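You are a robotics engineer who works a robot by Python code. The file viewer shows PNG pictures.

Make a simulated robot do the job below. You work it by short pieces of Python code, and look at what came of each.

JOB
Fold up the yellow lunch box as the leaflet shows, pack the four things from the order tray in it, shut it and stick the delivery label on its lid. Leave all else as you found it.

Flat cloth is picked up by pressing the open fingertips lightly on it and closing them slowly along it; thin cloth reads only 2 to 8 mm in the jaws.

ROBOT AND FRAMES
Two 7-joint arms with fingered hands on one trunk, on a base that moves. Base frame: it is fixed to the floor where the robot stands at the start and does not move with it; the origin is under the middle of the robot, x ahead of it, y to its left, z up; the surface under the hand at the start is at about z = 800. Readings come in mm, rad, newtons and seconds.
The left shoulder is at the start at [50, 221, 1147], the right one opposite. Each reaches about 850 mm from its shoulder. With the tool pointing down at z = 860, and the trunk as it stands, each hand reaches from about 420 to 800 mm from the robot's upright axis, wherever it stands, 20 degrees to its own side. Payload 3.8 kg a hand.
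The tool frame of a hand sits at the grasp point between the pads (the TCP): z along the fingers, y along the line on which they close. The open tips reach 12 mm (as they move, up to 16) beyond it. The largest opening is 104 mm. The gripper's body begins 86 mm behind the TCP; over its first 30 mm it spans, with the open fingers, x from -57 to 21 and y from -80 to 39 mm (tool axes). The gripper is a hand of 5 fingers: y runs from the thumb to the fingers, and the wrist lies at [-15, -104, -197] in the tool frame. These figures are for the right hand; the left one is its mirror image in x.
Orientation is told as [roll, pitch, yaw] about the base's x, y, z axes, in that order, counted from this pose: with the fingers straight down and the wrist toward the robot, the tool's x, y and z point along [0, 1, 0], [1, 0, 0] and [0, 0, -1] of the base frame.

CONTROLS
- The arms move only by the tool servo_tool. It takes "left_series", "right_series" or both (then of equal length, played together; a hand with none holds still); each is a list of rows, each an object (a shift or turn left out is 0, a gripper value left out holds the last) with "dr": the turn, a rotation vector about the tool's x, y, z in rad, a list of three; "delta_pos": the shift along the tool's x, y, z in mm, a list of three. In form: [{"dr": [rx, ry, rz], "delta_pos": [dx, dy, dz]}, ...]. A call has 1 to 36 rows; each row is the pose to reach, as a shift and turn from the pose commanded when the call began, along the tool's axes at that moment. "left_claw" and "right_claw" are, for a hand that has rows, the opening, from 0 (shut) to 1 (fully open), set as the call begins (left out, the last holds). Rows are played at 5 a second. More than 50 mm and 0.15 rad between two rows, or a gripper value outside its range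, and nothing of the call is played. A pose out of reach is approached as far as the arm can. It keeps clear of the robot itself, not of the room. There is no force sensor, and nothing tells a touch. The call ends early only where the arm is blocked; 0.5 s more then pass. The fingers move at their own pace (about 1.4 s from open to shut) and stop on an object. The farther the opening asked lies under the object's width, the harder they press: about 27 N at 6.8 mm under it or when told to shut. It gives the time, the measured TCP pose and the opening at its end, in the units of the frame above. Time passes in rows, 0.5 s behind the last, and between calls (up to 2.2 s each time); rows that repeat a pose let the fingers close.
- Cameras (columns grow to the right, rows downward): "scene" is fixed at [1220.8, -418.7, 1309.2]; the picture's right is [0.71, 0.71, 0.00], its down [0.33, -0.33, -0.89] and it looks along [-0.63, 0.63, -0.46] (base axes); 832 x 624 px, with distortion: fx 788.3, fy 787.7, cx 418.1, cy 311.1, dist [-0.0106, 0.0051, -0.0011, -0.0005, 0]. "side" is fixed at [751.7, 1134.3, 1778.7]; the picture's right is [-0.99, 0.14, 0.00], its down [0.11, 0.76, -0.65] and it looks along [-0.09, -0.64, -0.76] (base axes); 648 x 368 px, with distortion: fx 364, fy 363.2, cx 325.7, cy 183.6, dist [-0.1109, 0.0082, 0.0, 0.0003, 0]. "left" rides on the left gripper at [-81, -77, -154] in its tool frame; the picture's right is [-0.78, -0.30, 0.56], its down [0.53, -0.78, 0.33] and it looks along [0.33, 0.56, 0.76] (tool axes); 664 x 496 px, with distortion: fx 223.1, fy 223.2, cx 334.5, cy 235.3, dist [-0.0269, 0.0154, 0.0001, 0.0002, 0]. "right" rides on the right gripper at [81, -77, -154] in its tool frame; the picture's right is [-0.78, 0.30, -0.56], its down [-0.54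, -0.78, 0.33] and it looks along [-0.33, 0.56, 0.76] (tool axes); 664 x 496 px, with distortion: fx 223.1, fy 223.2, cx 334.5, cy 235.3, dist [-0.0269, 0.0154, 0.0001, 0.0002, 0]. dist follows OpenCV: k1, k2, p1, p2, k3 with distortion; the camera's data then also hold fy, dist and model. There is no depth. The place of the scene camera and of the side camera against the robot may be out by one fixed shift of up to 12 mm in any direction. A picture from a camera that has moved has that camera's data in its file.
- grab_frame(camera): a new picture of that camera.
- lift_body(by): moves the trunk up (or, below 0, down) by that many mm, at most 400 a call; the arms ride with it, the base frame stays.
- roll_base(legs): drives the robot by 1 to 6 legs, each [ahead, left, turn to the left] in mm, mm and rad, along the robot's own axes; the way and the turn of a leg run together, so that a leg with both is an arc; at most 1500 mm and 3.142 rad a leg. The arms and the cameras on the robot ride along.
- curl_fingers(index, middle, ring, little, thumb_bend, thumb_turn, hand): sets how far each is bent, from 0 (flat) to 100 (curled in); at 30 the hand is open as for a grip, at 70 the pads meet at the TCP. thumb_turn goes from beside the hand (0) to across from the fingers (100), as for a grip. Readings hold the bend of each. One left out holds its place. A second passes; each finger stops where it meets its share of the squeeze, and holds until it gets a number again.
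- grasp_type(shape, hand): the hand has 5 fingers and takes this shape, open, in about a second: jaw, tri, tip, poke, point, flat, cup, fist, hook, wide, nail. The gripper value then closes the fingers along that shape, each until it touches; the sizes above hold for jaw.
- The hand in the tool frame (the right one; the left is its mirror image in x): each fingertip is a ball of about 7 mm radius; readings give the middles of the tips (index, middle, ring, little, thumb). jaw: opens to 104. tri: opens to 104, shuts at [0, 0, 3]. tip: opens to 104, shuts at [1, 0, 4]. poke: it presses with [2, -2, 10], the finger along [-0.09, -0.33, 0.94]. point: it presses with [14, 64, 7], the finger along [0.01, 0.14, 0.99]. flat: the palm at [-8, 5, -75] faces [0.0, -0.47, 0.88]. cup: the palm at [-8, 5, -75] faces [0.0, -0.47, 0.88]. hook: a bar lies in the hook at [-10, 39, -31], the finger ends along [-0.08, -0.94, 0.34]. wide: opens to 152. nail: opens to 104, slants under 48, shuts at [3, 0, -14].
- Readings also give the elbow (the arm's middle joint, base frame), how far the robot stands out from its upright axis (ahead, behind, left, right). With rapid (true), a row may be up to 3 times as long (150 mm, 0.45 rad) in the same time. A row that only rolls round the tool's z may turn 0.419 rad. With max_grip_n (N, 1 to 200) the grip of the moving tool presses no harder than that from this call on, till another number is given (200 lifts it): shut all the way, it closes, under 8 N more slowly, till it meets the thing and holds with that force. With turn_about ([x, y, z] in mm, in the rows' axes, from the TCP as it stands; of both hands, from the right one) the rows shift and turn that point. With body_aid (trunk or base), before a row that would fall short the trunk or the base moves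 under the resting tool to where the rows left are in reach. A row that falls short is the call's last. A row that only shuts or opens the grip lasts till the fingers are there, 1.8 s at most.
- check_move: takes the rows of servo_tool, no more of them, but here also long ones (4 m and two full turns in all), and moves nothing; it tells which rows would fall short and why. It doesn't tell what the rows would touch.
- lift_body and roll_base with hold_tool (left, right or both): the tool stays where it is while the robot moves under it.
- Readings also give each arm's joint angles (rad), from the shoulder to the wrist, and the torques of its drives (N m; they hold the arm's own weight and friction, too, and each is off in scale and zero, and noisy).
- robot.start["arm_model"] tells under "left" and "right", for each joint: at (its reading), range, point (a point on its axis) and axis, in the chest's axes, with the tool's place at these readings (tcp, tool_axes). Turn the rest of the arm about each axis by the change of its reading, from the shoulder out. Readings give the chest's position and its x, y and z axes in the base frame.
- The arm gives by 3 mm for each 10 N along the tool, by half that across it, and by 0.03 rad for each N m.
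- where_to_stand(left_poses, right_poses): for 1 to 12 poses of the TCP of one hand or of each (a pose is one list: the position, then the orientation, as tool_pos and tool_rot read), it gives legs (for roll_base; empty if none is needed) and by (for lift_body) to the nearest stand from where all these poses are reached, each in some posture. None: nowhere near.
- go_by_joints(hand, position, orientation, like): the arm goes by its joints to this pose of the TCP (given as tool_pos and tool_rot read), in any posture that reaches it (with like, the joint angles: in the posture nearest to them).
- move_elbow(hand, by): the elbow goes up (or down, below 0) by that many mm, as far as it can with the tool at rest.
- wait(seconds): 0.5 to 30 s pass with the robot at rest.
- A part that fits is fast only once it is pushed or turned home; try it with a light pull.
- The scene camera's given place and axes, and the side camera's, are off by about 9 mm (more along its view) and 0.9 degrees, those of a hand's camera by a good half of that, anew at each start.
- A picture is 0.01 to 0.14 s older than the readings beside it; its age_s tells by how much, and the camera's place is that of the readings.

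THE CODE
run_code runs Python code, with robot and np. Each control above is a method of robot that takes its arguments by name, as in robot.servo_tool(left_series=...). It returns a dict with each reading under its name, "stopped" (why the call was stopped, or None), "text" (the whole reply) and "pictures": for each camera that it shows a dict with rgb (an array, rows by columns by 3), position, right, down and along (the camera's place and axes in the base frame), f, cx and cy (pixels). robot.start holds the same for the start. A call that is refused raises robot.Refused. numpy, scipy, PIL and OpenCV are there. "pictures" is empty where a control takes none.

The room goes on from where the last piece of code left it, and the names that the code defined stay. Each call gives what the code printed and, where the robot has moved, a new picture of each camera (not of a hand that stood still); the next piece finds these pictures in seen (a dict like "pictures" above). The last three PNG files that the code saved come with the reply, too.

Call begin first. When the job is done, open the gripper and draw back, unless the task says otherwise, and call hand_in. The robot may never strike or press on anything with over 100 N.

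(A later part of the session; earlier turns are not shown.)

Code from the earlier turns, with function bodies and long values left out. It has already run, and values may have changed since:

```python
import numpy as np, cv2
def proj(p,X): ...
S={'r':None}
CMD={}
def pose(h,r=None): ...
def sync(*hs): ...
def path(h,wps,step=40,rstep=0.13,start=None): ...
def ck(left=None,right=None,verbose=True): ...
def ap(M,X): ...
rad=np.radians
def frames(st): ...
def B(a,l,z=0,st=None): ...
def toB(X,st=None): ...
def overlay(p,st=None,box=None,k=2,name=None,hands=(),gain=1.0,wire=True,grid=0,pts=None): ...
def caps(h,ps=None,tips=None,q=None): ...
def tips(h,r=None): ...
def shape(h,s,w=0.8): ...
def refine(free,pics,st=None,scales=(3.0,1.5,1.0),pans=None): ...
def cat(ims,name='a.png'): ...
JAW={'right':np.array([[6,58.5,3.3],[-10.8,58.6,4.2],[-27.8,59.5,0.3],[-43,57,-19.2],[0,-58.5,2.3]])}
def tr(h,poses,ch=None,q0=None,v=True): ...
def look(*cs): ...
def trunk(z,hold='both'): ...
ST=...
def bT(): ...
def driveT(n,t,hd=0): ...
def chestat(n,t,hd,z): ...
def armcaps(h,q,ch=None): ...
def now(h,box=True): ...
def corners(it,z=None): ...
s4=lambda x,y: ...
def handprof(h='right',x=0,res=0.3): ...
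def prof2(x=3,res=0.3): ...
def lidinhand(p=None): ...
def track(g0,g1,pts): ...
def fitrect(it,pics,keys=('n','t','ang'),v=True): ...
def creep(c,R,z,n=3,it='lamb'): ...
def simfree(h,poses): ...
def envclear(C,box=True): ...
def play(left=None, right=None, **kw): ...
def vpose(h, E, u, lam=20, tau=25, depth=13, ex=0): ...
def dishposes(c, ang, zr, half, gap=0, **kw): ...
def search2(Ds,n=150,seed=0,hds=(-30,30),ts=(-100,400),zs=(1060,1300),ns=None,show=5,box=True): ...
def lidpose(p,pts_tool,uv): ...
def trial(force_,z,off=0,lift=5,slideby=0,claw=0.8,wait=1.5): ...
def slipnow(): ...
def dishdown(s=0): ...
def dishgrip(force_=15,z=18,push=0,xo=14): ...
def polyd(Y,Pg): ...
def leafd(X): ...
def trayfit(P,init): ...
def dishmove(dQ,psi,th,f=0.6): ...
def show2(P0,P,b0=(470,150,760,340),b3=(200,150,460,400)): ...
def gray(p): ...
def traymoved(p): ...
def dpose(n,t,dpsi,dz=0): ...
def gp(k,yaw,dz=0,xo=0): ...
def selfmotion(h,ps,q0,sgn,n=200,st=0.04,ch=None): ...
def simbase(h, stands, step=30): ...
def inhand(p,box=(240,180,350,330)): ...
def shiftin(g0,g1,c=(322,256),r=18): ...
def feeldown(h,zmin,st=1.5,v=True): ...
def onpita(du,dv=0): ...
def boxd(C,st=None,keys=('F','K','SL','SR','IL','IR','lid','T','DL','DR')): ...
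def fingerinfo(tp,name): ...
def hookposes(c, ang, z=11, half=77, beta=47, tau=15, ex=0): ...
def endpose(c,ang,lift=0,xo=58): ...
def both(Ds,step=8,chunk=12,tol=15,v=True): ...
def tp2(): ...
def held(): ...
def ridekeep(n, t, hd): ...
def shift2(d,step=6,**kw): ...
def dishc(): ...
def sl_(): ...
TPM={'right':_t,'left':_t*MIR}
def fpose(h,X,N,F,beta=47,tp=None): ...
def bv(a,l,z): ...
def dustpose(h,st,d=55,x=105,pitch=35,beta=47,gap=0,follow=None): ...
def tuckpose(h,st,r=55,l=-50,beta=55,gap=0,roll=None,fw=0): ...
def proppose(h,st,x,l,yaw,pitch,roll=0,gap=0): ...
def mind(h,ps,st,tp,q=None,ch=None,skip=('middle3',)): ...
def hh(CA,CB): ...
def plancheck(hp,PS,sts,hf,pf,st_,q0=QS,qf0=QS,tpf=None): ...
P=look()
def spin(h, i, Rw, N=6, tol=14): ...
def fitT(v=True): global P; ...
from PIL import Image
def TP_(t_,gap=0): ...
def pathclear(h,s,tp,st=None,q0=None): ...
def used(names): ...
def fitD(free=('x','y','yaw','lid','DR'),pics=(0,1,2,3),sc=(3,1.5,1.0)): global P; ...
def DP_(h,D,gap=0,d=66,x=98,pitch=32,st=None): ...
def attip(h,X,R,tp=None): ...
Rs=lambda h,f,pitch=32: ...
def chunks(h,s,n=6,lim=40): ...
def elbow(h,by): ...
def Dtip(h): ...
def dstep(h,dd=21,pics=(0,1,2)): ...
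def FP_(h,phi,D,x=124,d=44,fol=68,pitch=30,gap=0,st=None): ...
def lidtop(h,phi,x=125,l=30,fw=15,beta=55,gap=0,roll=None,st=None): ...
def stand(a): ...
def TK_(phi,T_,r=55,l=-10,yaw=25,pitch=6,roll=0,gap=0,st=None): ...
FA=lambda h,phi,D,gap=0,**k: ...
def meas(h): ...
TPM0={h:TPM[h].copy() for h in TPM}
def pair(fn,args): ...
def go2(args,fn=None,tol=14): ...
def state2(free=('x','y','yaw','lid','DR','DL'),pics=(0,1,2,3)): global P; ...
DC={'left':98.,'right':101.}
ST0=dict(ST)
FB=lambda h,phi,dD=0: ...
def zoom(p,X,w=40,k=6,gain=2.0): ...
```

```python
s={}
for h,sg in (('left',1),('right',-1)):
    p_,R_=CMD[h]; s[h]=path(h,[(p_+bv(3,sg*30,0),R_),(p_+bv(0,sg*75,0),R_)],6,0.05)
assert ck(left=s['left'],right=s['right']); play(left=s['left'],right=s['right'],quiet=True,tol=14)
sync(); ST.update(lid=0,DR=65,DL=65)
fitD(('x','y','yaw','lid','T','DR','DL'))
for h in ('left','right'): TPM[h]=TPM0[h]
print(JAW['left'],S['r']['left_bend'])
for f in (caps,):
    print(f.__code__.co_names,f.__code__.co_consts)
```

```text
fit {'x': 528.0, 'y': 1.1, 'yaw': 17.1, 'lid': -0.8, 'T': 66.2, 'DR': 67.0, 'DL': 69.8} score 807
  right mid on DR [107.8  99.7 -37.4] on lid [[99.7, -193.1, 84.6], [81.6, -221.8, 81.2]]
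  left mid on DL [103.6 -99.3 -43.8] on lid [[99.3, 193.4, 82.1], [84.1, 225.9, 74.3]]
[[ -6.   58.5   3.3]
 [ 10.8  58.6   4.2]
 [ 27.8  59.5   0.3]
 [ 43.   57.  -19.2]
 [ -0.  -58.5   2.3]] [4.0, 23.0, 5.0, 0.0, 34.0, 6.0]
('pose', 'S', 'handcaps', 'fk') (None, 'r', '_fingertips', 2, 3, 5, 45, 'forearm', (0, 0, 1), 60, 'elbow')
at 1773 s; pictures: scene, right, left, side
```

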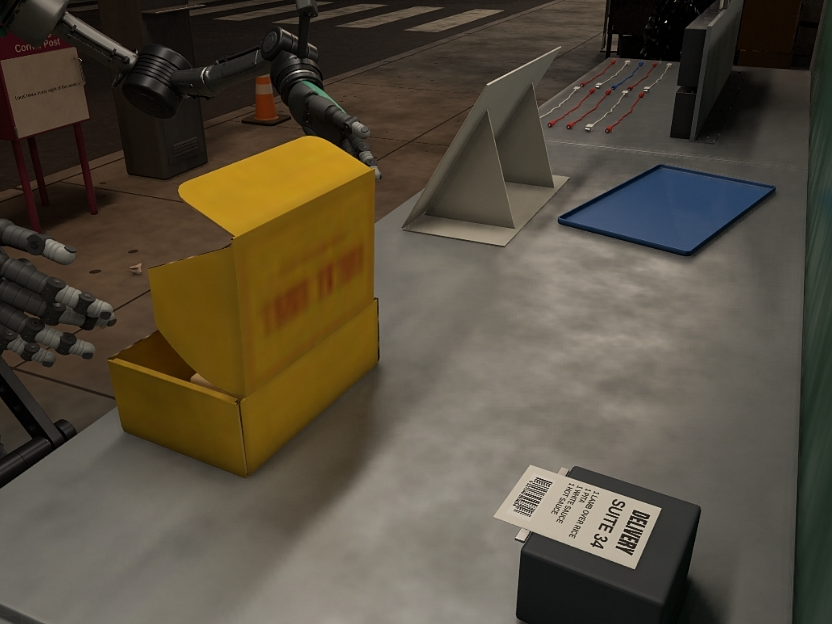

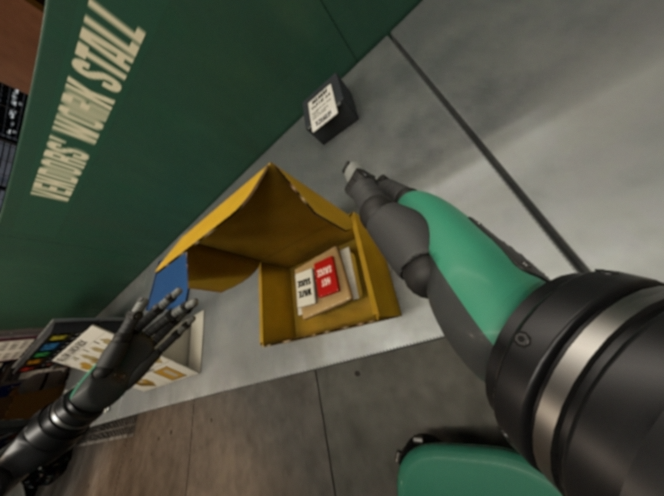

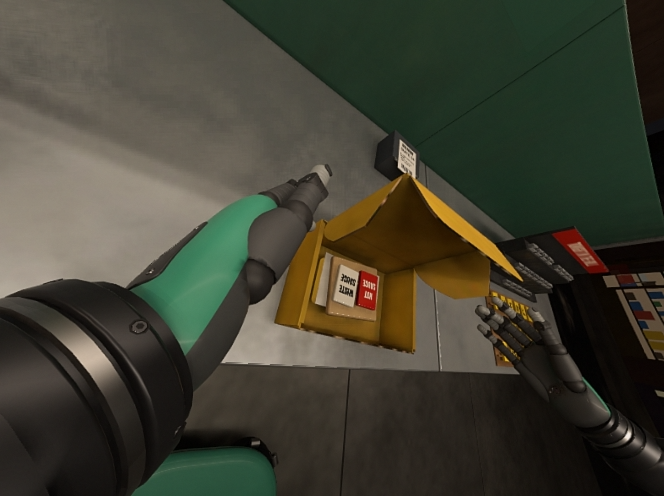

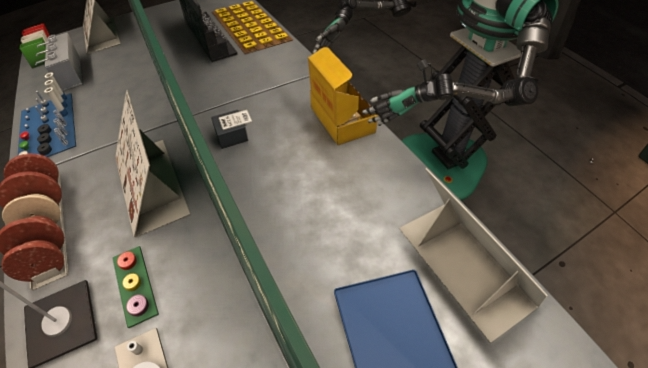

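```python
s={}
for h,sg in (('left',1),('right',-1)):
    p_,R_=CMD[h]; s[h]=path(h,[(p_+bv(-70,sg*60,30),R_)],25,0.05)
assert ck(left=s['left'],right=s['right']); play(left=s['left'],right=s['right'],quiet=True)
for h in ('left','right'): print(h,boxd(caps(h,pose(h),JAW[h])))
assert all(min(v[0] for v in boxd(caps(h,pose(h),JAW[h])).values())>30 for h in ('left','right'))
shape('left','jaw'); shape('right','jaw')
play(left=[CMD['left']]*4,right=[CMD['right']]*4,lc=0.45,rc=0.45,quiet=True)
JH={h:meas(h) for h in ('left','right')}
print({h:JH[h].round(1).tolist() for h in JH})
def SP_(h,phi,D,x=128,d=None,gam=25,fw=15,gapf=0,gapt=0,lag=0,st=None,tp=None):
    # thumb tip on the dust flap, fingertips on the lid's outer face
    st=st or ST; tp=JH[h] if tp is None else tp; sg=1 if h=='left' else -1
    M=frames(dict(st,lid=phi))['lid']; Mo=frames(dict(st,lid=phi-lag))['lid']
    ex,out=Mo[:3,0],-Mo[:3,2]; inw=-sg*Mo[:3,1]
    i2=inw*np.cos(rad(fw))-ex*np.sin(rad(fw))
    zz=i2*np.cos(rad(gam))-out*np.sin(rad(gam)); yy=i2*np.sin(rad(gam))+out*np.cos(rad(gam))
    R=np.array([np.cross(yy,zz),yy,zz]).T
    q=(tp-tp[4])@R.T@M[:3,:3]          # tips relative to the thumb, lid axes
    dd=-8.4-gapf-q[:4,2].max()            # thumb depth inside the lid plane
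    ll=116.5+(8.4+gapt+dd*np.cos(rad(D)))/np.sin(rad(D))
    X=ap(M,[x,sg*ll,dd])
    return X-R@tp[4],R
for gam,fw in ((25,15),(25,0),(32,15),(20,25)):
    p_,R_=SP_('left',0,95,gam=gam,fw=fw); Ml=frames(dict(ST,lid=0))['lid']
    print(gam,fw,(((p_+JH['left']@R_.T)-Ml[:3,3])@Ml[:3,:3]).round(0).tolist())
    print('    ',[mind('left',SP_('left',ph,95,gam=gam,fw=fw),dict(ST,lid=ph,DL=95),JH['left'],skip=('index3','middle3','ring3','thumb3')) for ph in (0,30,50,57)])
    for a in (-480,-540,-600):
        for z in (1180,1240):
            n_,t_=stand(a); ch=chestat(n_,t_,ST['yaw']-21.2,z); ps_=[SP_('left',ph,95,gam=gam,fw=fw) for ph in (0,15,30,45,57)]
            W,M_,Q=tr('left',ps_,ch,[0.6,0.7,-0.5,1.5,1.7,-1.2,0.3],v=False)
            e0=envclear(caps('left',ps_[0],JH['left'])+armcaps('left',Q[0],ch),False); e1=envclear(caps('left',ps_[-1],JH['left'])+armcaps('left',Q[-1],ch),False)
            print('    ',a,z,round(W,1),round(M_,2),Q[0].round(1).tolist(),Q[-1].round(1).tolist(),e0['leaf'],e1['leaf'],e1['table'])
```

```text
left {'F': (177.3, 'ring3'), 'K': (239.0, 'middle3'), 'SL': (174.0, 'ring3'), 'SR': (395.5, 'middle3'), 'IL': (178.4, 'ring3'), 'IR': (389.9, 'middle3'), 'lid': (197.4, 'index3'), 'T': (165.5, 'index3'), 'DL': (127.8, 'index3'), 'DR': (389.2, 'index3')}
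right {'F': (171.0, 'ring3'), 'K': (238.9, 'middle3'), 'SL': (388.0, 'middle3'), 'SR': (167.8, 'ring3'), 'IL': (382.4, 'middle3'), 'IR': (172.1, 'ring3'), 'lid': (197.8, 'index3'), 'T': (163.6, 'index3'), 'DL': (383.7, 'index3'), 'DR': (124.7, 'index3')}
{'left': [[-6.7, 30.4, 3.8], [10.6, 31.7, 4.1], [26.6, 31.0, 0.3], [42.0, 33.1, -12.3], [0.3, -30.9, 2.8]], 'right': [[6.0, 30.3, 3.7], [-9.9, 30.4, 4.5], [-27.9, 31.6, -0.7], [-42.2, 33.0, -12.2], [-0.3, -32.7, 3.0]]}
25 15 [[128.0, 93.0, -8.0], [111.0, 97.0, -9.0], [96.0, 105.0, -10.0], [84.0, 119.0, -18.0], [128.0, 121.0, 47.0]]
     [(9.4, 'DL', 'little3'), (9.4, 'DL', 'little3'), (9.4, 'DL', 'little3'), (9.4, 'DL', 'little3')]
     -480 1180 0.0 0.71 [0.8, 0.5, -0.4, 1.3, 1.9, -1.3, 0.3] [0.2, 0.4, 0.0, 1.8, 1.9, -1.2, -0.7] (157, 'wristj') (154, 'wristj') (98, 'wristj')
     -480 1240 0.0 0.7 [0.7, 0.5, -0.4, 1.1, 1.9, -1.3, 0.2] [0.2, 0.3, 0.0, 1.5, 1.9, -1.3, -0.9] (157, 'wristj') (154, 'wristj') (98, 'wristj')
     -540 1180 0.0 0.63 [1.0, 0.4, -0.4, 0.9, 1.8, -1.4, 0.2] [0.4, 0.3, -0.0, 1.5, 1.9, -1.2, -0.8] (157, 'wristj') (154, 'wristj') (98, 'wristj')
     -540 1240 0.0 0.5 [1.1, 0.3, -0.4, 0.5, 1.8, -1.4, -0.1] [0.4, 0.3, -0.0, 1.3, 1.9, -1.3, -1.0] (157, 'wristj') (154, 'wristj') (98, 'wristj')
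     -600 1180 84.7 0.04 [1.4, 0.2, -0.5, 0.1, 1.8, -1.5, -0.1] [1.2, 0.2, 0.1, 0.1, 1.6, -1.6, -1.3] (161, 'wristj') (139, 'wristj') (68, 'wristj')
     -600 1240 53.2 0.04 [1.3, 0.2, -0.5, 0.1, 1.8, -1.4, -0.2] [1.1, 0.2, 0.1, 0.1, 1.7, -1.5, -1.4] (170, 'wristj') (144, 'wristj') (81, 'wristj')
25 0 [[135.0, 94.0, -8.0], [118.0, 93.0, -9.0], [102.0, 97.0, -10.0], [86.0, 107.0, -18.0], [128.0, 121.0, 47.0]]
     [(9.3, 'lid', 'little3'), (9.3, 'lid', 'little3'), (9.3, 'lid', 'little3'), (9.3, 'lid', 'little3')]
     -480 1180 0.0 0.53 [0.7, 0.4, -0.2, 1.2, 2.0, -1.3, 0.2] [0.3, 0.3, 0.0, 1.5, 2.0, -1.5, -0.8] (155, 'wristj') (147, 'wristj') (66, 'wristj')
     -480 1240 0.0 0.47 [0.7, 0.4, -0.3, 1.0, 2.0, -1.4, 0.0] [0.3, 0.3, -0.0, 1.2, 2.0, -1.5, -1.0] (155, 'wristj') (147, 'wristj') (66, 'wristj')
     -540 1180 0.0 0.49 [1.0, 0.3, -0.3, 0.8, 2.0, -1.4, 0.1] [0.6, 0.3, -0.0, 1.2, 2.0, -1.5, -0.9] (155, 'wristj') (147, 'wristj') (66, 'wristj')
     -540 1240 37.2 0.04 [1.2, 0.2, -0.3, 0.1, 1.9, -1.5, -0.3] [1.0, 0.2, 0.2, 0.1, 1.6, -1.8, -1.4] (156, 'wristj') (147, 'wristj') (50, 'wristj')
     -600 1180 32.6 0.04 [1.4, 0.2, -0.4, 0.1, 2.0, -1.5, -0.2] [1.2, 0.2, 0.1, 0.1, 1.7, -1.7, -1.3] (159, 'wristj') (147, 'wristj') (58, 'wristj')
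     -600 1240 66.2 0.07 [1.2, 0.2, -0.4, 0.1, 2.0, -1.5, -0.3] [1.1, 0.2, -0.1, 0.1, 1.9, -1.7, -1.4] (166, 'wristj') (148, 'wristj') (76, 'wristj')
32 15 [[126.0, 87.0, -8.0], [109.0, 91.0, -9.0], [95.0, 98.0, -11.0], [82.0, 112.0, -19.0], [128.0, 121.0, 43.0]]
     [(10.8, 'lid', 'little3'), (10.8, 'lid', 'little3'), (10.8, 'lid', 'little3'), (10.8, 'lid', 'little3')]
     -480 1180 0.0 0.58 [0.9, 0.5, -0.4, 1.1, 1.9, -1.4, 0.3] [0.3, 0.5, -0.0, 1.7, 1.9, -1.2, -0.7] (164, 'wristj') (157, 'wristj') (117, 'fore')
     -480 1240 0.0 0.56 [0.9, 0.4, -0.4, 0.9, 1.9, -1.4, 0.1] [0.2, 0.4, -0.1, 1.5, 1.9, -1.3, -0.9] (164, 'wristj') (157, 'wristj') (122, 'wristj')
     -540 1180 0.0 0.47 [1.2, 0.3, -0.5, 0.6, 1.9, -1.5, 0.0] [0.5, 0.4, -0.1, 1.5, 1.8, -1.3, -0.7] (164, 'wristj') (157, 'wristj') (122, 'wristj')
     -540 1240 93.7 0.04 [1.3, 0.2, -0.5, 0.1, 1.8, -1.6, -0.2] [1.1, 0.2, 0.0, 0.1, 1.6, -1.6, -1.4] (165, 'wristj') (145, 'wristj') (82, 'wristj')
     -600 1180 77.4 0.04 [1.5, 0.2, -0.5, 0.1, 1.8, -1.6, -0.1] [1.3, 0.2, -0.0, 0.1, 1.6, -1.6, -1.3] (169, 'wristj') (145, 'wristj') (97, 'wristj')
     -600 1240 82.0 0.07 [1.3, 0.2, -0.5, 0.1, 1.8, -1.5, -0.2] [0.7, 0.3, -0.2, 0.8, 1.8, -1.4, -1.0] (176, 'wristj') (157, 'wristj') (122, 'wristj')
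20 25 [[125.0, 98.0, -8.0], [109.0, 104.0, -10.0], [96.0, 115.0, -10.0], [87.0, 131.0, -16.0], [128.0, 121.0, 49.0]]
     [(9.8, 'lid', 'index2'), (9.8, 'lid', 'index2'), (9.8, 'lid', 'index2'), (9.8, 'lid', 'index2')]
     -480 1180 0.0 0.58 [0.8, 0.6, -0.4, 1.5, 1.7, -1.2, 0.5] [0.0, 0.4, 0.1, 1.9, 1.8, -1.0, -0.7] (167, 'wristj') (172, 'wristj') (101, 'wristj')
     -480 1240 0.0 0.72 [0.7, 0.6, -0.4, 1.3, 1.7, -1.2, 0.3] [0.0, 0.3, 0.0, 1.7, 1.8, -1.0, -0.9] (167, 'wristj') (172, 'wristj') (101, 'wristj')
     -540 1180 0.0 0.73 [1.0, 0.5, -0.5, 1.1, 1.7, -1.3, 0.3] [0.2, 0.4, -0.0, 1.7, 1.8, -1.0, -0.7] (167, 'wristj') (172, 'wristj') (101, 'wristj')
     -540 1240 0.0 0.69 [0.9, 0.4, -0.5, 0.9, 1.7, -1.3, 0.2] [0.2, 0.3, -0.0, 1.5, 1.8, -1.1, -0.9] (167, 'wristj') (172, 'wristj') (101, 'wristj')
     -600 1180 0.0 0.47 [1.3, 0.3, -0.5, 0.5, 1.7, -1.3, 0.1] [0.5, 0.3, -0.0, 1.4, 1.8, -1.1, -0.8] (167, 'wristj') (172, 'wristj') (101, 'wristj')
     -600 1240 84.2 0.04 [1.4, 0.2, -0.5, 0.1, 1.7, -1.3, -0.2] [1.1, 0.2, 0.2, 0.1, 1.6, -1.4, -1.5] (175, 'wristj') (142, 'wristj') (64, 'wristj')
at 1781 s; pictures: scene, right, left, side
```

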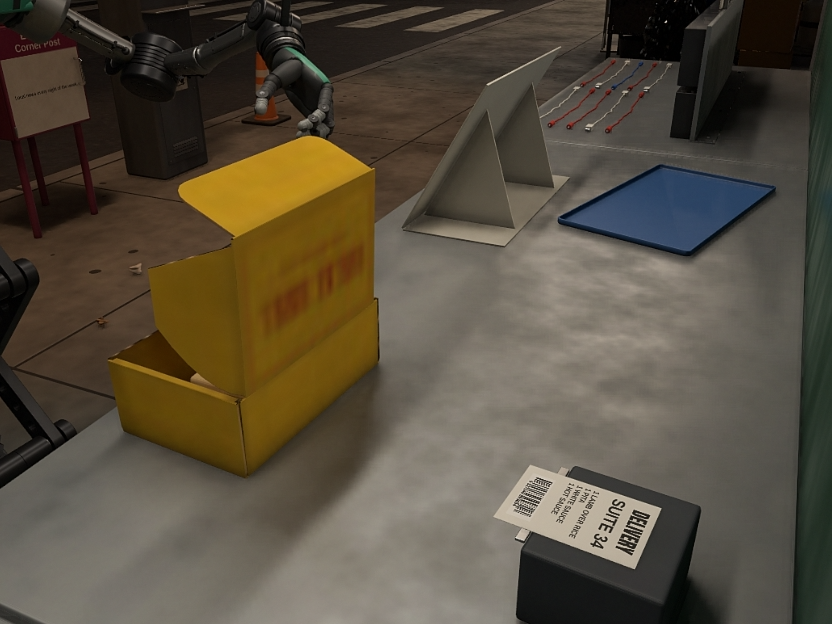

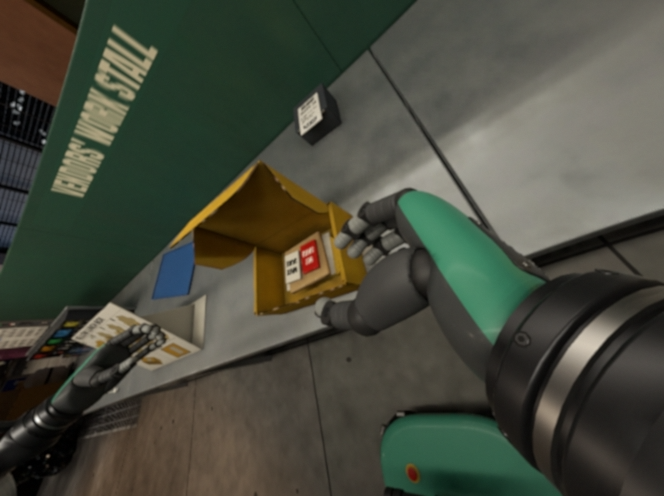

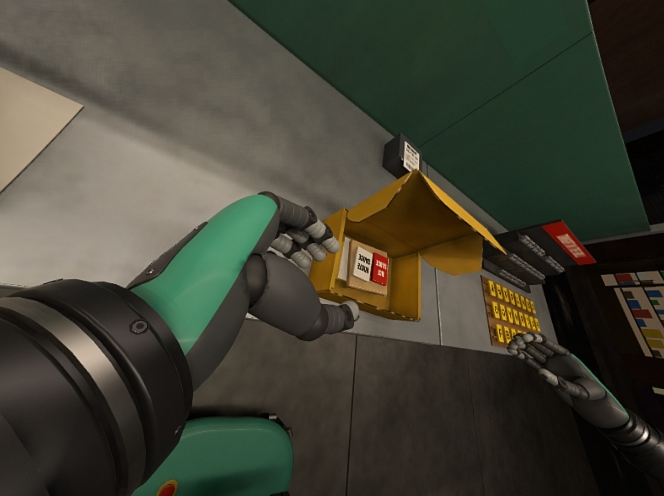

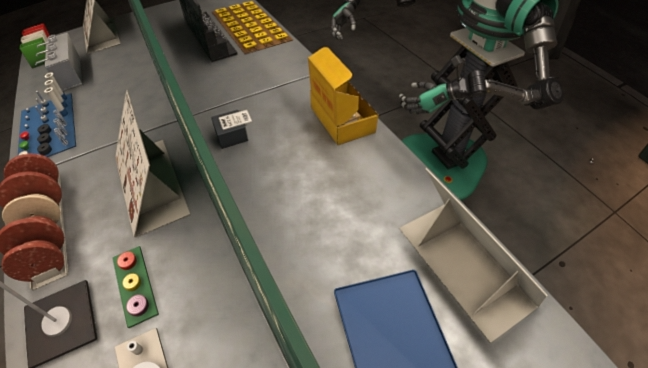

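```python
sync()
n_,t_=stand(-510)
cl=[simbase(h,[(n_,t_)]) for h in ('left','right')]; print(cl)
assert all(v[0]>30 for c in cl for v in c.values())
driveT(n_,t_,ST['yaw']-21.2); sync()
trunk(1190,None)
now('left'); now('right')
for h,sg in (('left',1),('right',-1)):
    pe,Re=SP_(h,0,68,gapf=8,gapt=35)
    s=path(h,[(pe+bv(0,sg*20,0),Re),(pe,Re)],20,0.08)
    print(h,np.round(S['r'][h+'_joint angles'],1).tolist(),pathclear(h,s,JH[h]),ck(**{h:s}),len(s))
    S['s'+h]=s
```

```text
[{'leaf': (147, 'wristj'), 'table': (234, 'palm'), 'wall': (451, 'middle1'), 'printer': (441, 'index3'), 'box': (88, 'thumb3')}, {'leaf': (757, 'thumb3'), 'table': (232, 'palm'), 'wall': (499, 'index1'), 'printer': (350, 'middle2'), 'box': (80, 'thumb3')}]
base [42.7, -149.7, 0.298]
(array([ -14.3, -155. ]), np.float64(-4.125857705101467)) None
chest [41.3, -150.5, 1190.5] 
left T [ 567.3   39.4 1023. ] elbow [ 149.9  264.3 1005.7] {'leaf': (133, 'wristj'), 'table': (195, 'palm'), 'wall': (450, 'middle1'), 'printer': (427, 'index3'), 'box': (74, 'thumb3')}
right T [ 526.8 -421.8 1021.5] elbow [  80.8 -596.5 1002.1] {'leaf': (754, 'thumb3'), 'table': (193, 'palm'), 'wall': (498, 'index1'), 'printer': (334, 'middle2'), 'box': (63, 'thumb3')}
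left ik [0.0, 0.0, 9.0] box (30.5, 'DL', 'index3', 10) {'leaf': (73, 'wristj'), 'table': (175, 'palm'), 'wall': (399, 'palm'), 'printer': (346, 'middle1')}
left [0.4, 0.8, -0.1, 1.7, 1.4, -1.1, 1.1] 30.5 True 11
right ik [0.0, 0.0, 9.0] box (30.9, 'DR', 'index3', 10) {'leaf': (695, 'index3'), 'table': (175, 'palm'), 'wall': (433, 'palm'), 'printer': (264, 'ring1')}
right [0.4, 0.8, -0.1, 1.8, 1.4, -1.1, 1.2] 30.9 True 11
at 1785 s; pictures: scene, right, left, side
```

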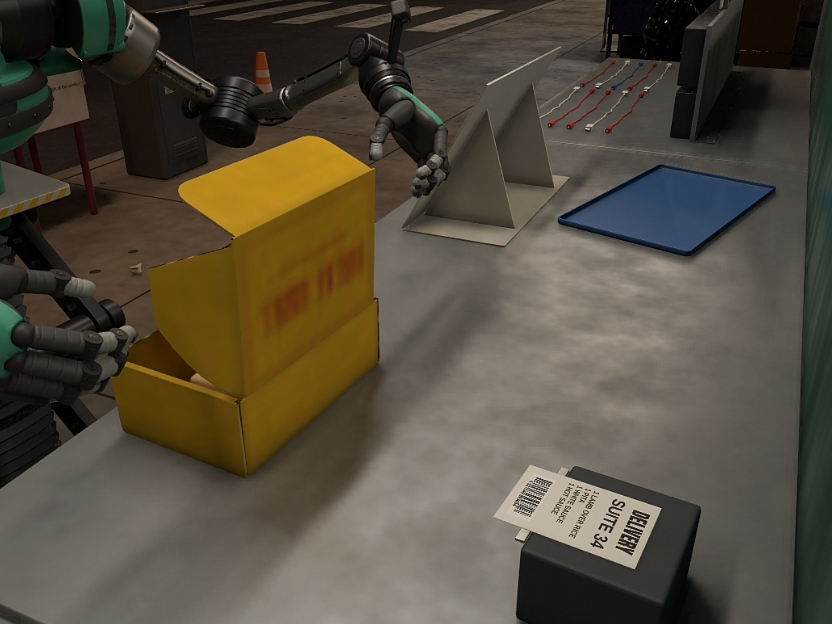

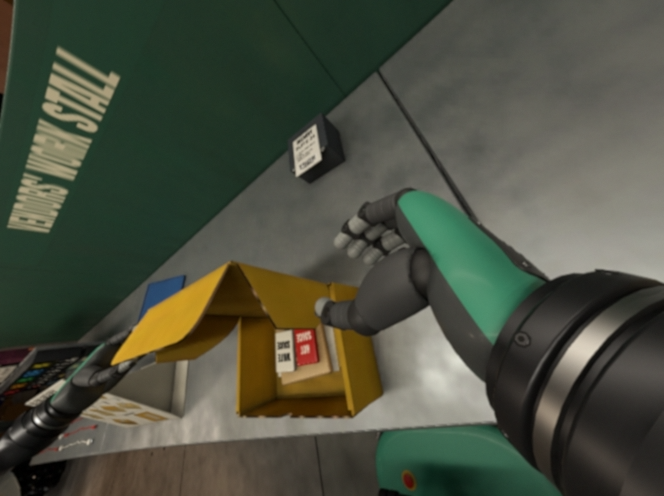

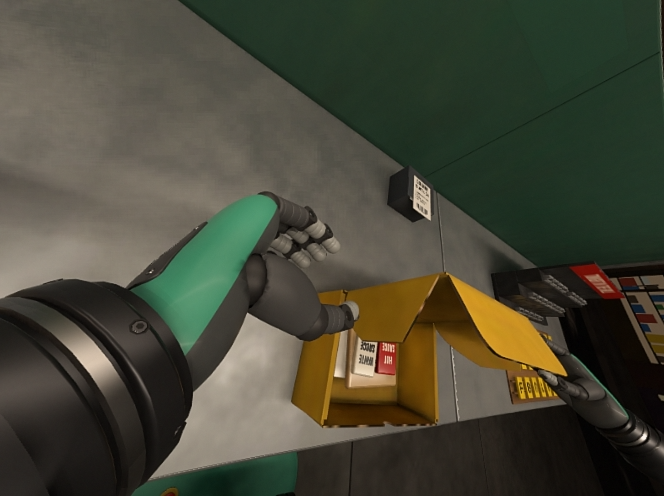

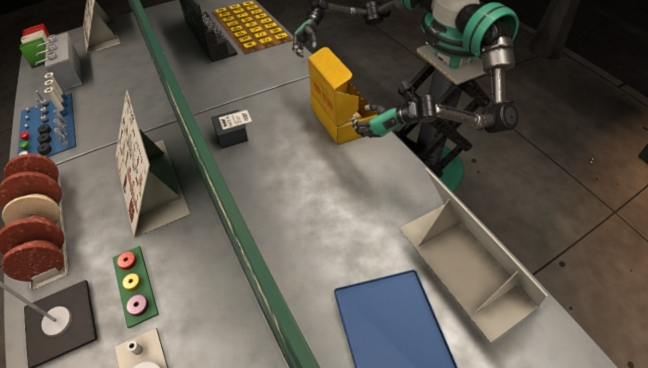

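```python
assert ck(left=S['sleft'],right=S['sright'])
play(left=S['sleft'],right=S['sright'],quiet=True)
fitD(('x','y','yaw','lid','DR','DL'))
def Dth(h):
    Ml=frames(ST)['lid']; q=(tips(h)[4]-Ml[:3,3])@Ml[:3,:3]; u=abs(q[1])-116.5; v=q[2]
    return float(np.degrees(np.arctan2(v,u)+np.arcsin(8.4/np.hypot(u,v))))
def lidtip(h,i=0):
    # lid angle that a fingertip on its outer face implies
    M=frames(dict(ST,lid=0))['lid']; q=(tips(h)[i]-M[:3,3])@M[:3,:3]
    return float(np.degrees(np.arctan2(q[2],q[0])+np.arcsin(8.4/np.hypot(q[0],q[2]))))
def state3(free=('x','y','yaw','lid','DR','DL'),pics=(0,1,2,3),init=True):
    global P
    if init:
        ST['lid']=max(-1,lidtip('left'),lidtip('right')); ST['DR']=Dth('right'); ST['DL']=Dth('left')
    P=look(); refine(list(free),[P[i] for i in pics],scales=(3,1.5,1.0))
    Ml=frames(ST)['lid']
    for h in ('left','right'):
        q=(tips(h)-Ml[:3,3])@Ml[:3,:3]
        print(' ',h,'index',q[0].round(1),'thumb',q[4].round(1),'D by thumb %.1f lid by index %.1f'%(Dth(h),lidtip(h)),'give',(meas(h)-JH[h])[[0,4]].round(1).tolist(),'arm err',(toB(pose(h)[0])-toB(CMD[h][0])).round(1))
    cat([overlay(P[2],ST,(200,130,620,470),2),overlay(P[3],ST,(60,130,480,470),2)],'c.png')
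ST0=dict(ST)
SB=lambda h,phi,D,gf=0,gt=0: SP_(h,phi,D,gapf=gf,gapt=gt,st=ST0)
full=pair(SB,[(0,68,6,8)]+[(0,D,4) for D in range(68,96,5)]+[(ph,95) for ph in range(5,58,4)])
assert ck(left=full['left'],right=full['right'])
go2([(0,68,6,8),(0,68,5,3)]+[(0,D,4) for D in np.arange(69,97,3)],SB)
state3()
```

```text
fit {'x': 531.0, 'y': 1.1, 'yaw': 16.8, 'lid': 0.2, 'DR': 69.8, 'DL': 70.2} score 602
  right mid on DR [ -1.5 108.6 -40.8] on lid [[108.6, -154.3, -15.5], [92.3, -163.1, -18.7]]
  left mid on DL [  -1.3 -109.6  -41.2] on lid [[109.6, 154.8, -15.2], [95.1, 162.5, -16.1]]
fit {'x': 528.5, 'y': 0.6, 'yaw': 16.8, 'lid': -0.6, 'DR': 95.8, 'DL': 96.3} score 697
  left index [126.4  92.7 -14. ] thumb [126.4 120.9  41.8] D by thumb 95.5 lid by index -3.2 give [[0.0, 0.0, 0.0], [-0.2, -0.9, -0.5]] arm err [ 0.3  0.1 -1.7]
  right index [125.7 -94.5 -14.7] thumb [ 126.4 -122.8   41.9] D by thumb 92.9 lid by index -3.5 give [[0.0, -0.0, -0.0], [-0.0, -0.0, 0.0]] arm err [ 0.9 -2.1 -1.4]
at 1791 s; pictures: scene, right, left, side, c.png
```

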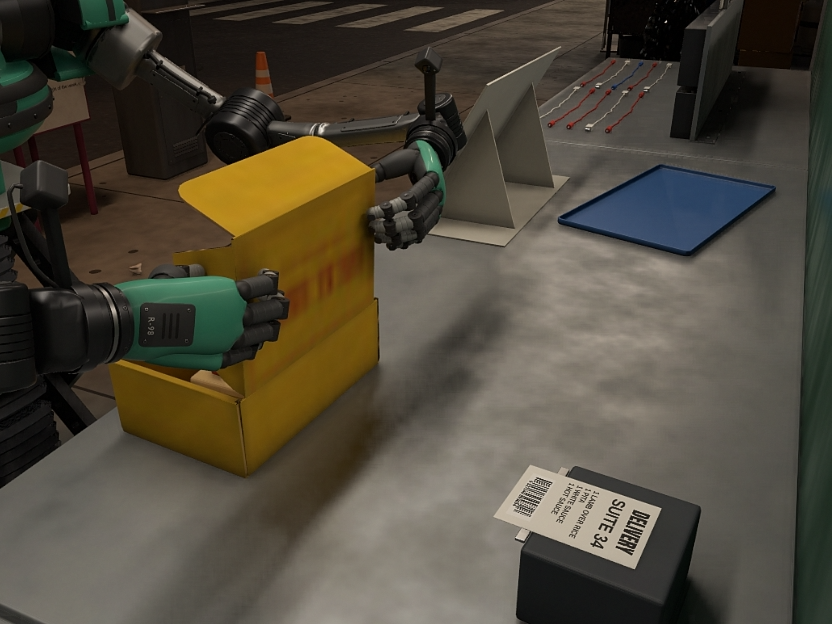

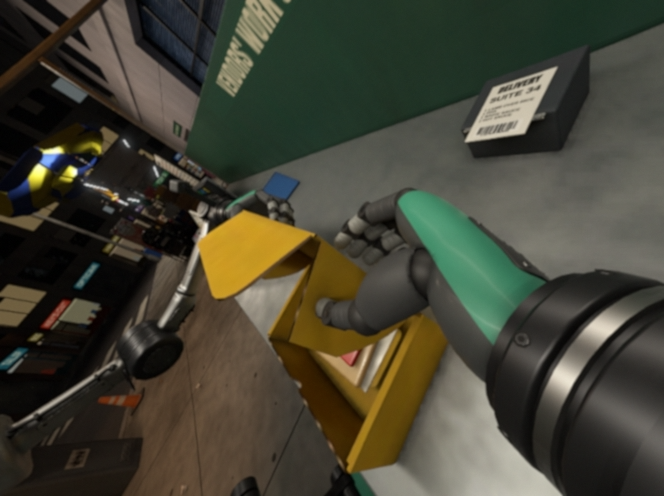

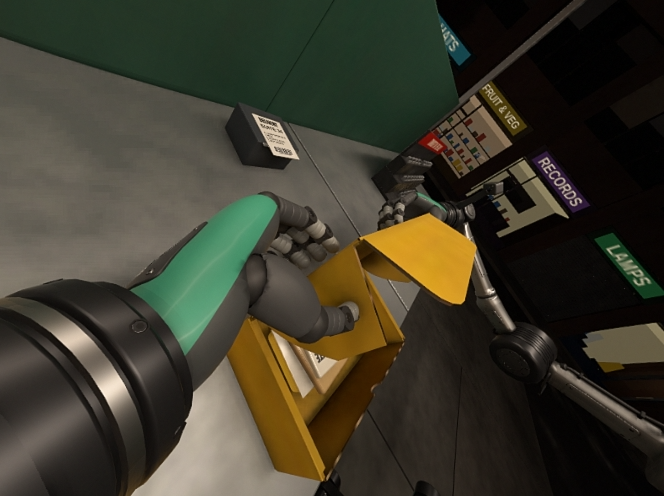

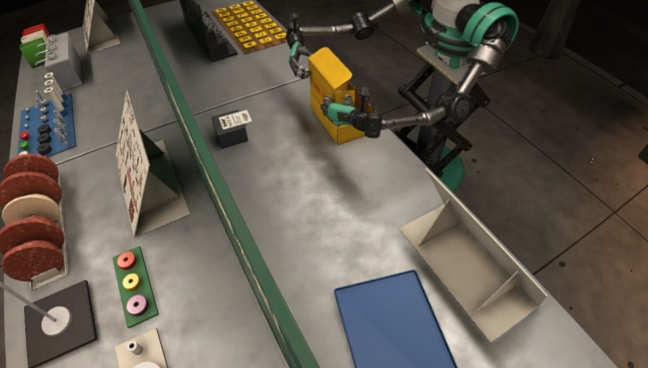

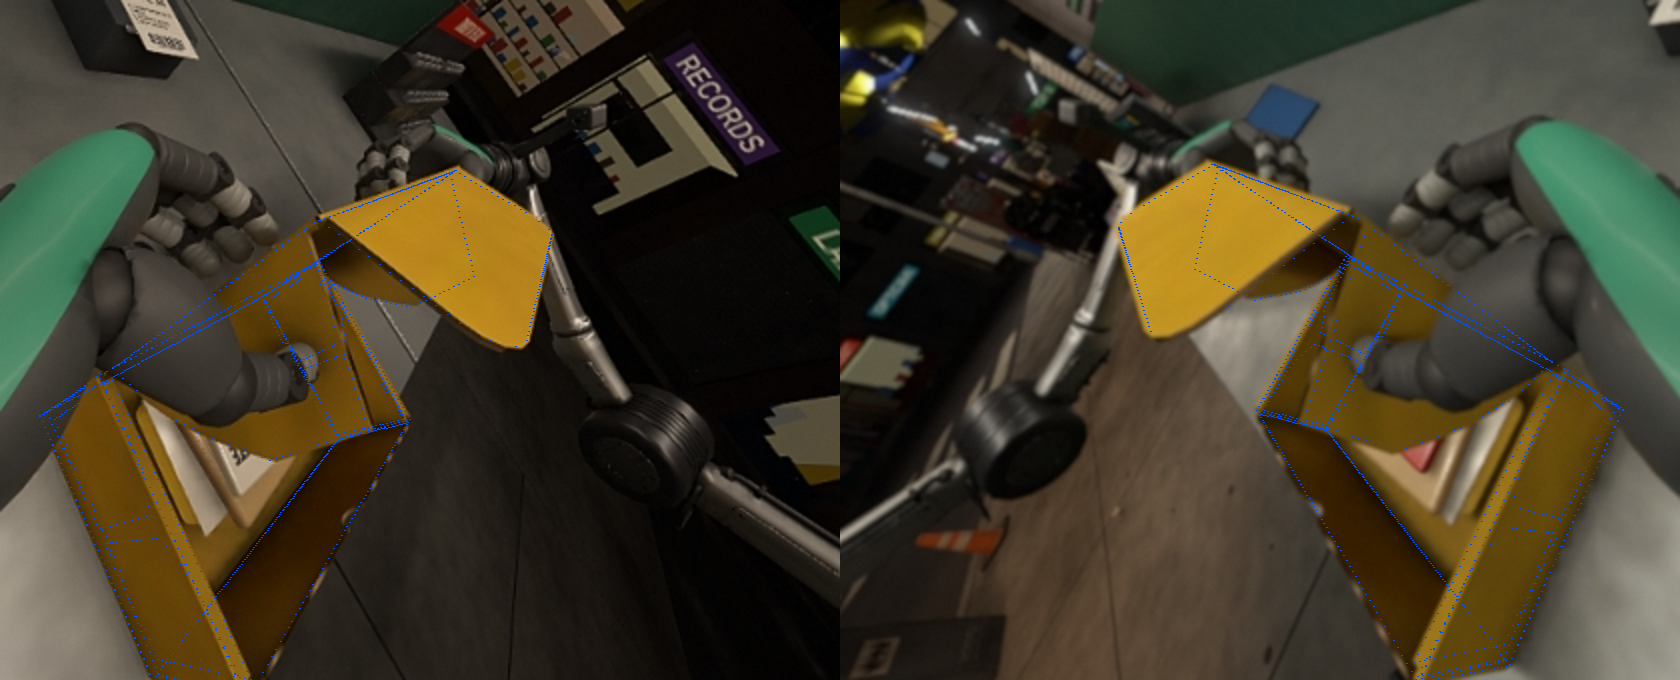

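```python
ST0=dict(ST,x=529.5)
go2([(0,96,2),(1,96,0)]+[(ph,96) for ph in np.arange(3,24.1,2.1)],SB)
state3()
```

```text
fit {'x': 526.5, 'y': 0.1, 'yaw': 16.8, 'lid': 22.5, 'DR': 96.4, 'DL': 95.7} score 614
  left index [126.3  90.9  -8.9] thumb [124.5 118.8  49.4] D by thumb 97.1 lid by index 22.3 give [[-0.8, 0.9, -0.3], [-0.1, -2.0, 0.7]] arm err [ 0.5 -0.8 -1.2]
  right index [124.7 -94.4  -8.6] thumb [ 124.2 -122.6   48.4] D by thumb 92.7 lid by index 22.4 give [[0.0, 0.3, 0.2], [0.0, 0.0, -0.0]] arm err [ 0.8 -2.4 -1.2]
at 1794 s; pictures: scene, right, left, side, c.png
```

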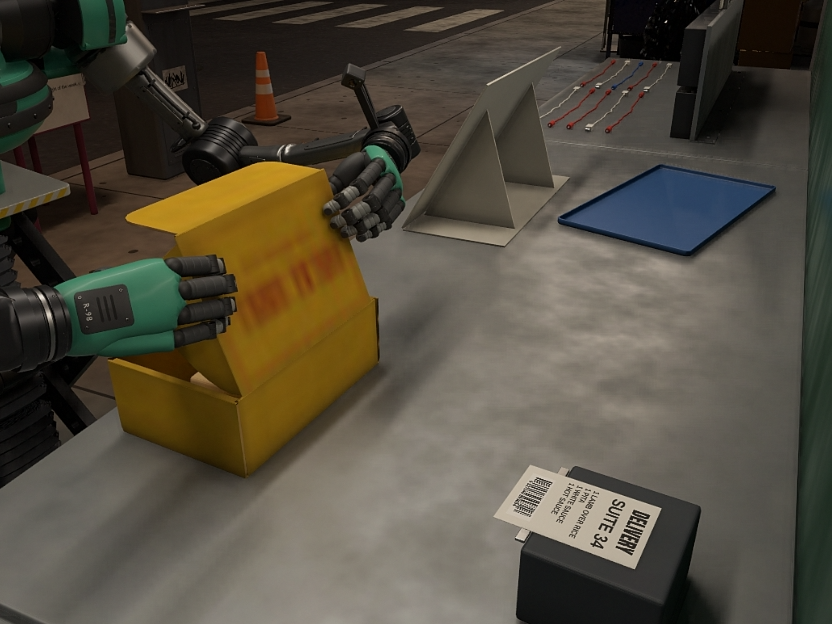

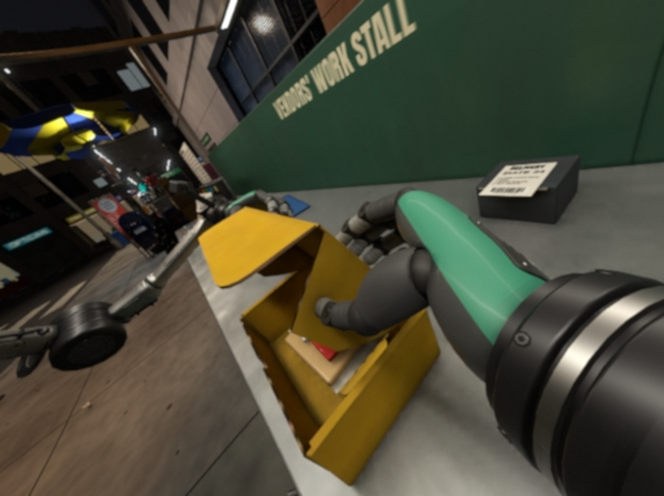

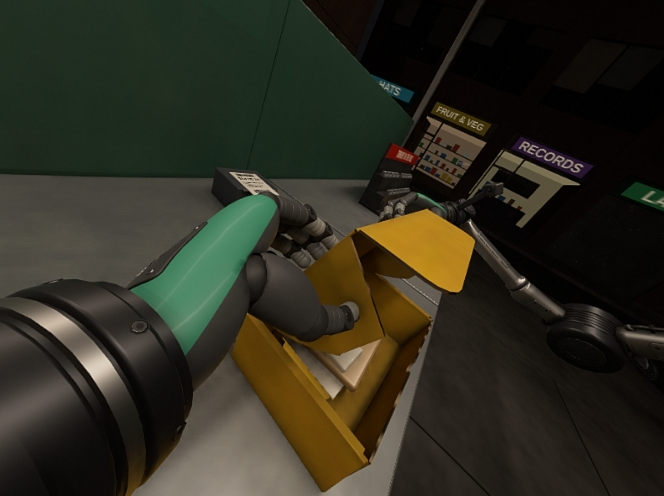

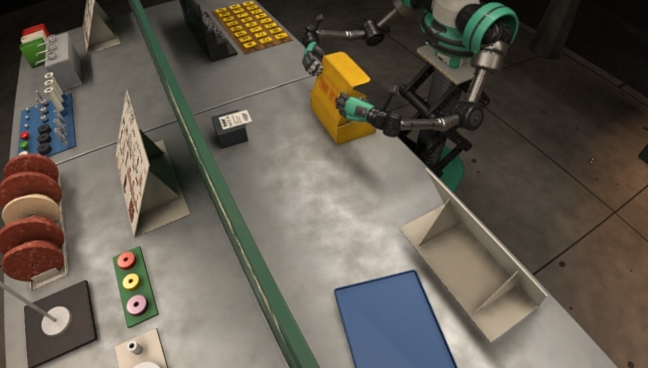

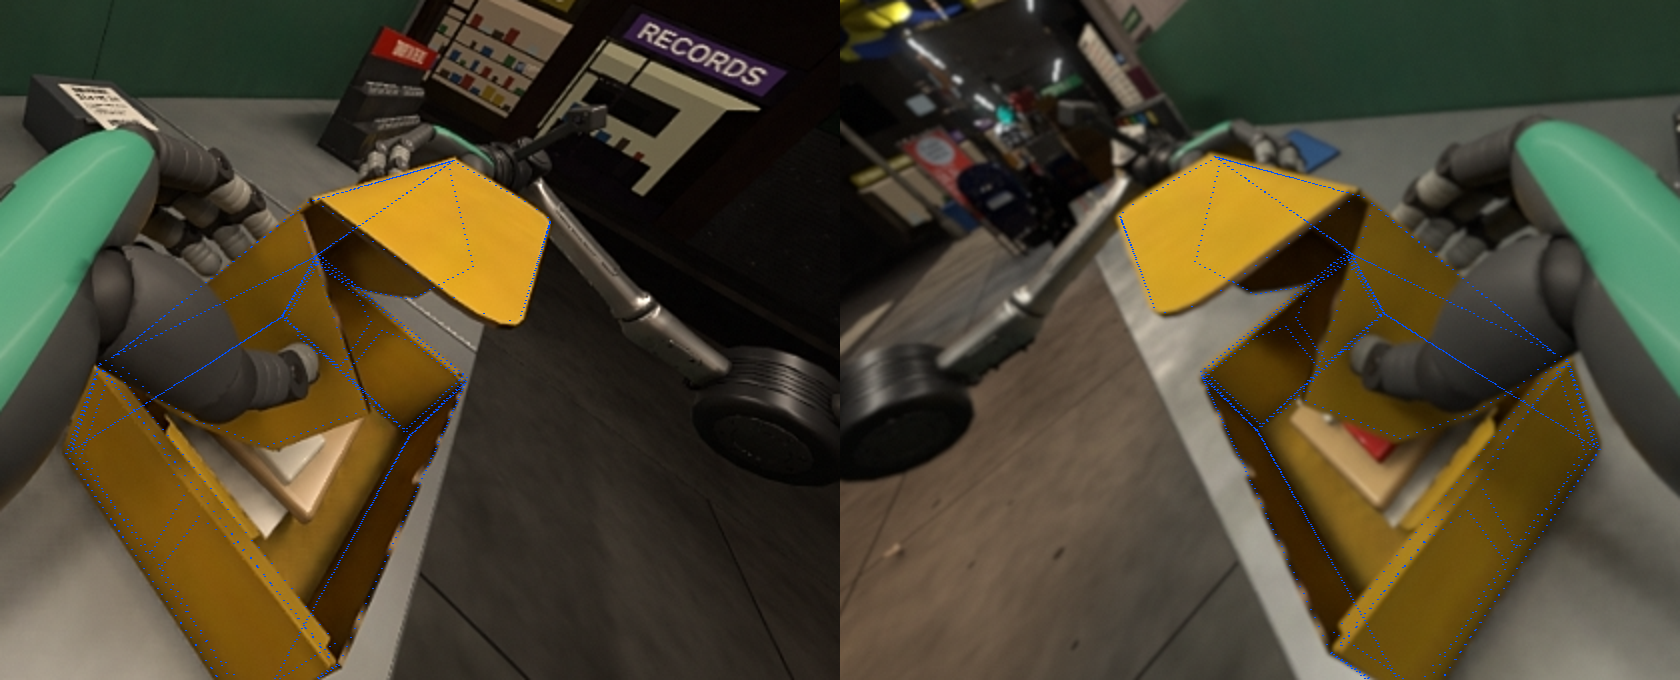

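```python
ST0=dict(ST,x=527.5,y=0.6)
go2([(ph,96) for ph in np.arange(25,41.1,2)],SB)
state3(('x','y','yaw','lid','DR','DL','K'))
```

```text
fit {'x': 525.0, 'y': -0.9, 'yaw': 16.8, 'lid': 39.2, 'DR': 96.5, 'DL': 95.1, 'K': 88.8} score 682
  left index [125.2  92.3  -9.1] thumb [125.3 119.9  46.5] D by thumb 96.1 lid by index 38.9 give [[-0.2, -0.6, 0.1], [-1.1, -1.0, -0.0]] arm err [ 1.6 -0.8  0.4]
  right index [123.4 -93.2  -9.2] thumb [ 123.1 -121.6   47.7] D by thumb 94.0 lid by index 38.8 give [[0.0, 0.3, 0.2], [0.0, 0.0, -0.0]] arm err [ 1.5 -2.4 -0.8]
at 1797 s; pictures: scene, right, left, side, c.png
```

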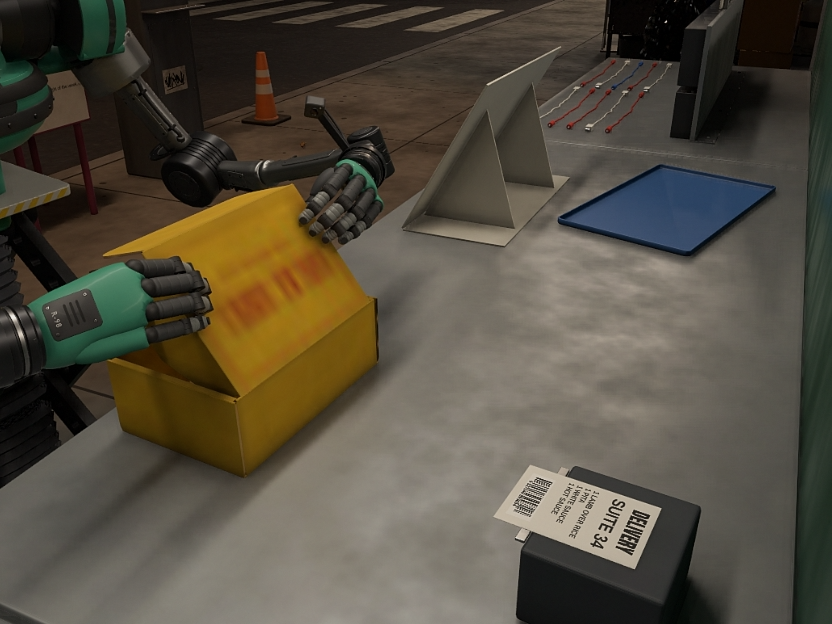

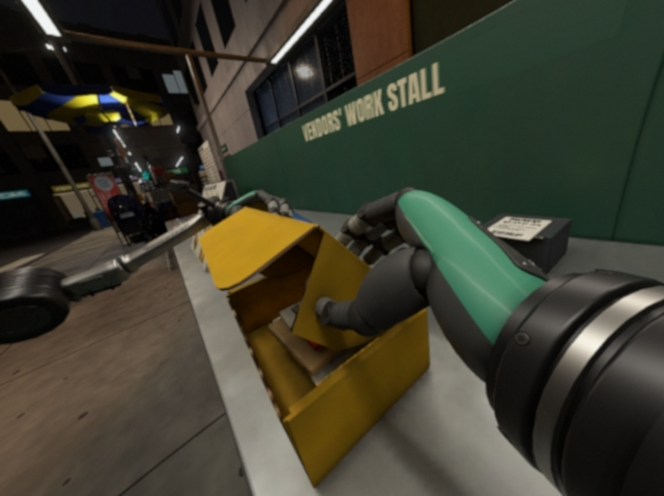

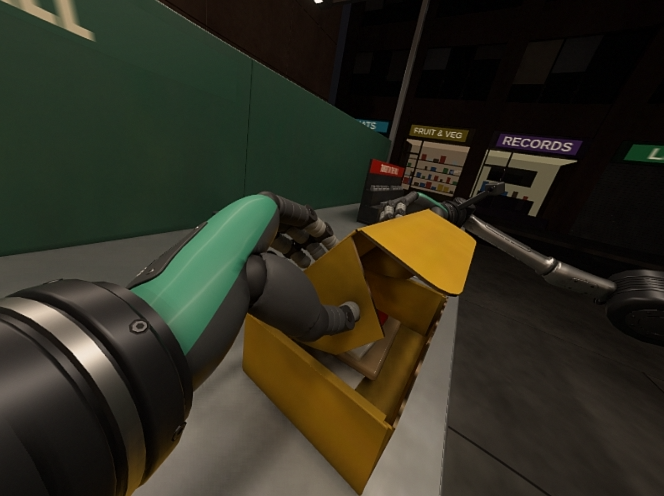

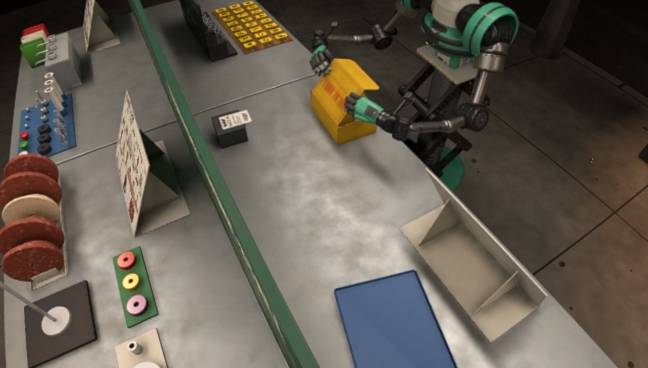

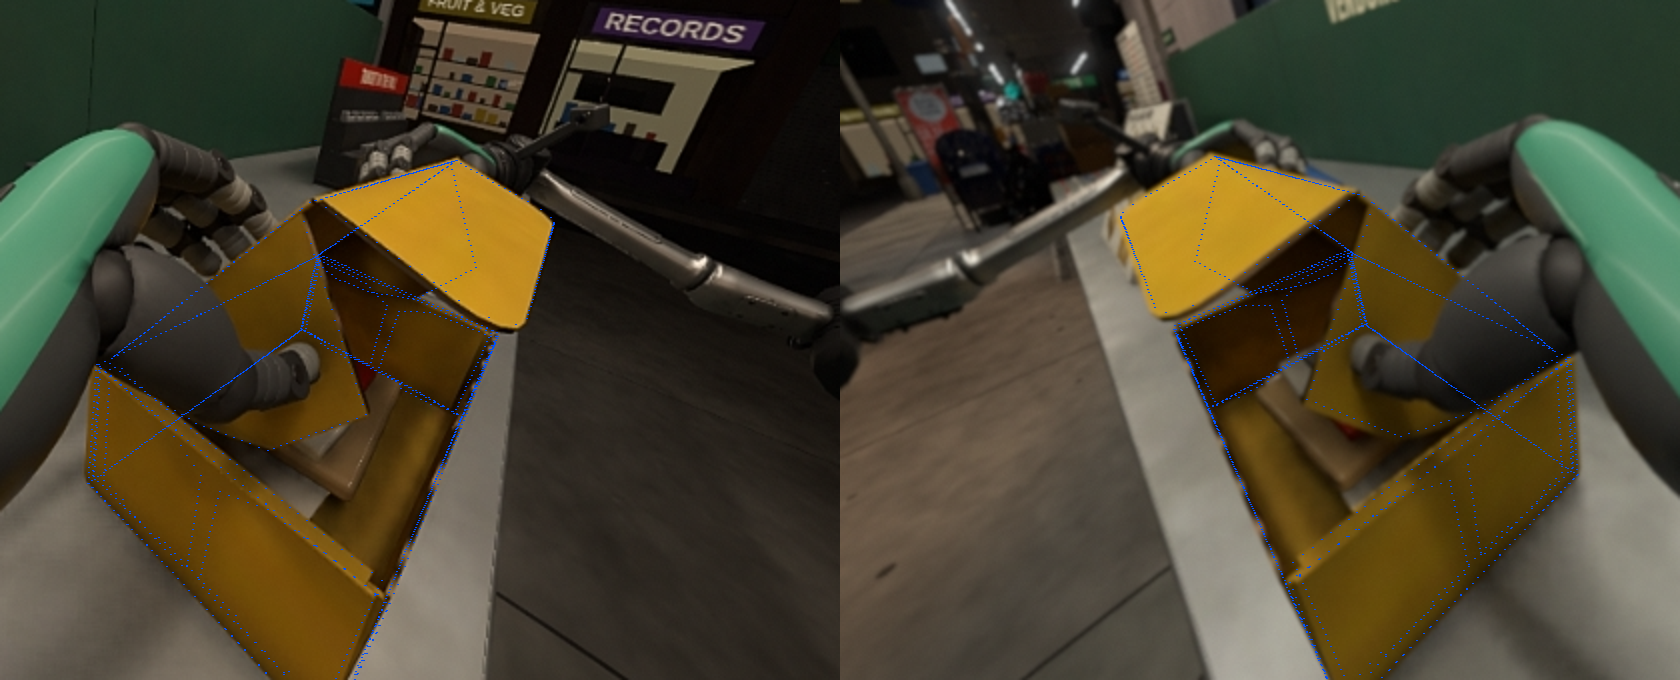

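```python
ST0=dict(ST,x=526,y=0)
go2([(ph,96) for ph in np.arange(42,57.6,1.9)],SB)
state3(('x','y','yaw','lid','T','K'))
print(ST)
```

```text
fit {'x': 526.5, 'y': 0.1, 'yaw': 16.6, 'lid': 54.1, 'T': 63.4, 'K': 91.0} score 621
  left index [124.4  92.6  -7.8] thumb [124.9 120.3  48.1] D by thumb 95.5 lid by index 54.4 give [[0.5, -0.4, -0.2], [-0.4, -1.2, -0.1]] arm err [ 0.7 -0.2 -0.5]
  right index [122.7 -94.3  -6.6] thumb [ 123.5 -122.6   49.1] D by thumb 92.7 lid by index 55.0 give [[-0.3, -0.9, 1.0], [-0.0, -0.0, 0.0]] arm err [ 0.6 -2.7 -1.4]
{'x': 526.5, 'y': 0.1, 'yaw': 16.6, 'F': 88.8, 'pitch': 0, 'z': 801.2, 'roll': 0, 'K': 91.05, 'lid': 54.1, 'T': 63.4, 'SL': 90, 'SR': 90, 'DR': 93.64669286380169, 'DL': 95.00297232024164, 'FR': 90, 'KR': 90, 'FL': 90, 'KL': 90, 'IL': 180, 'IR': 180}
at 1799 s; pictures: scene, right, left, side, c.png
```

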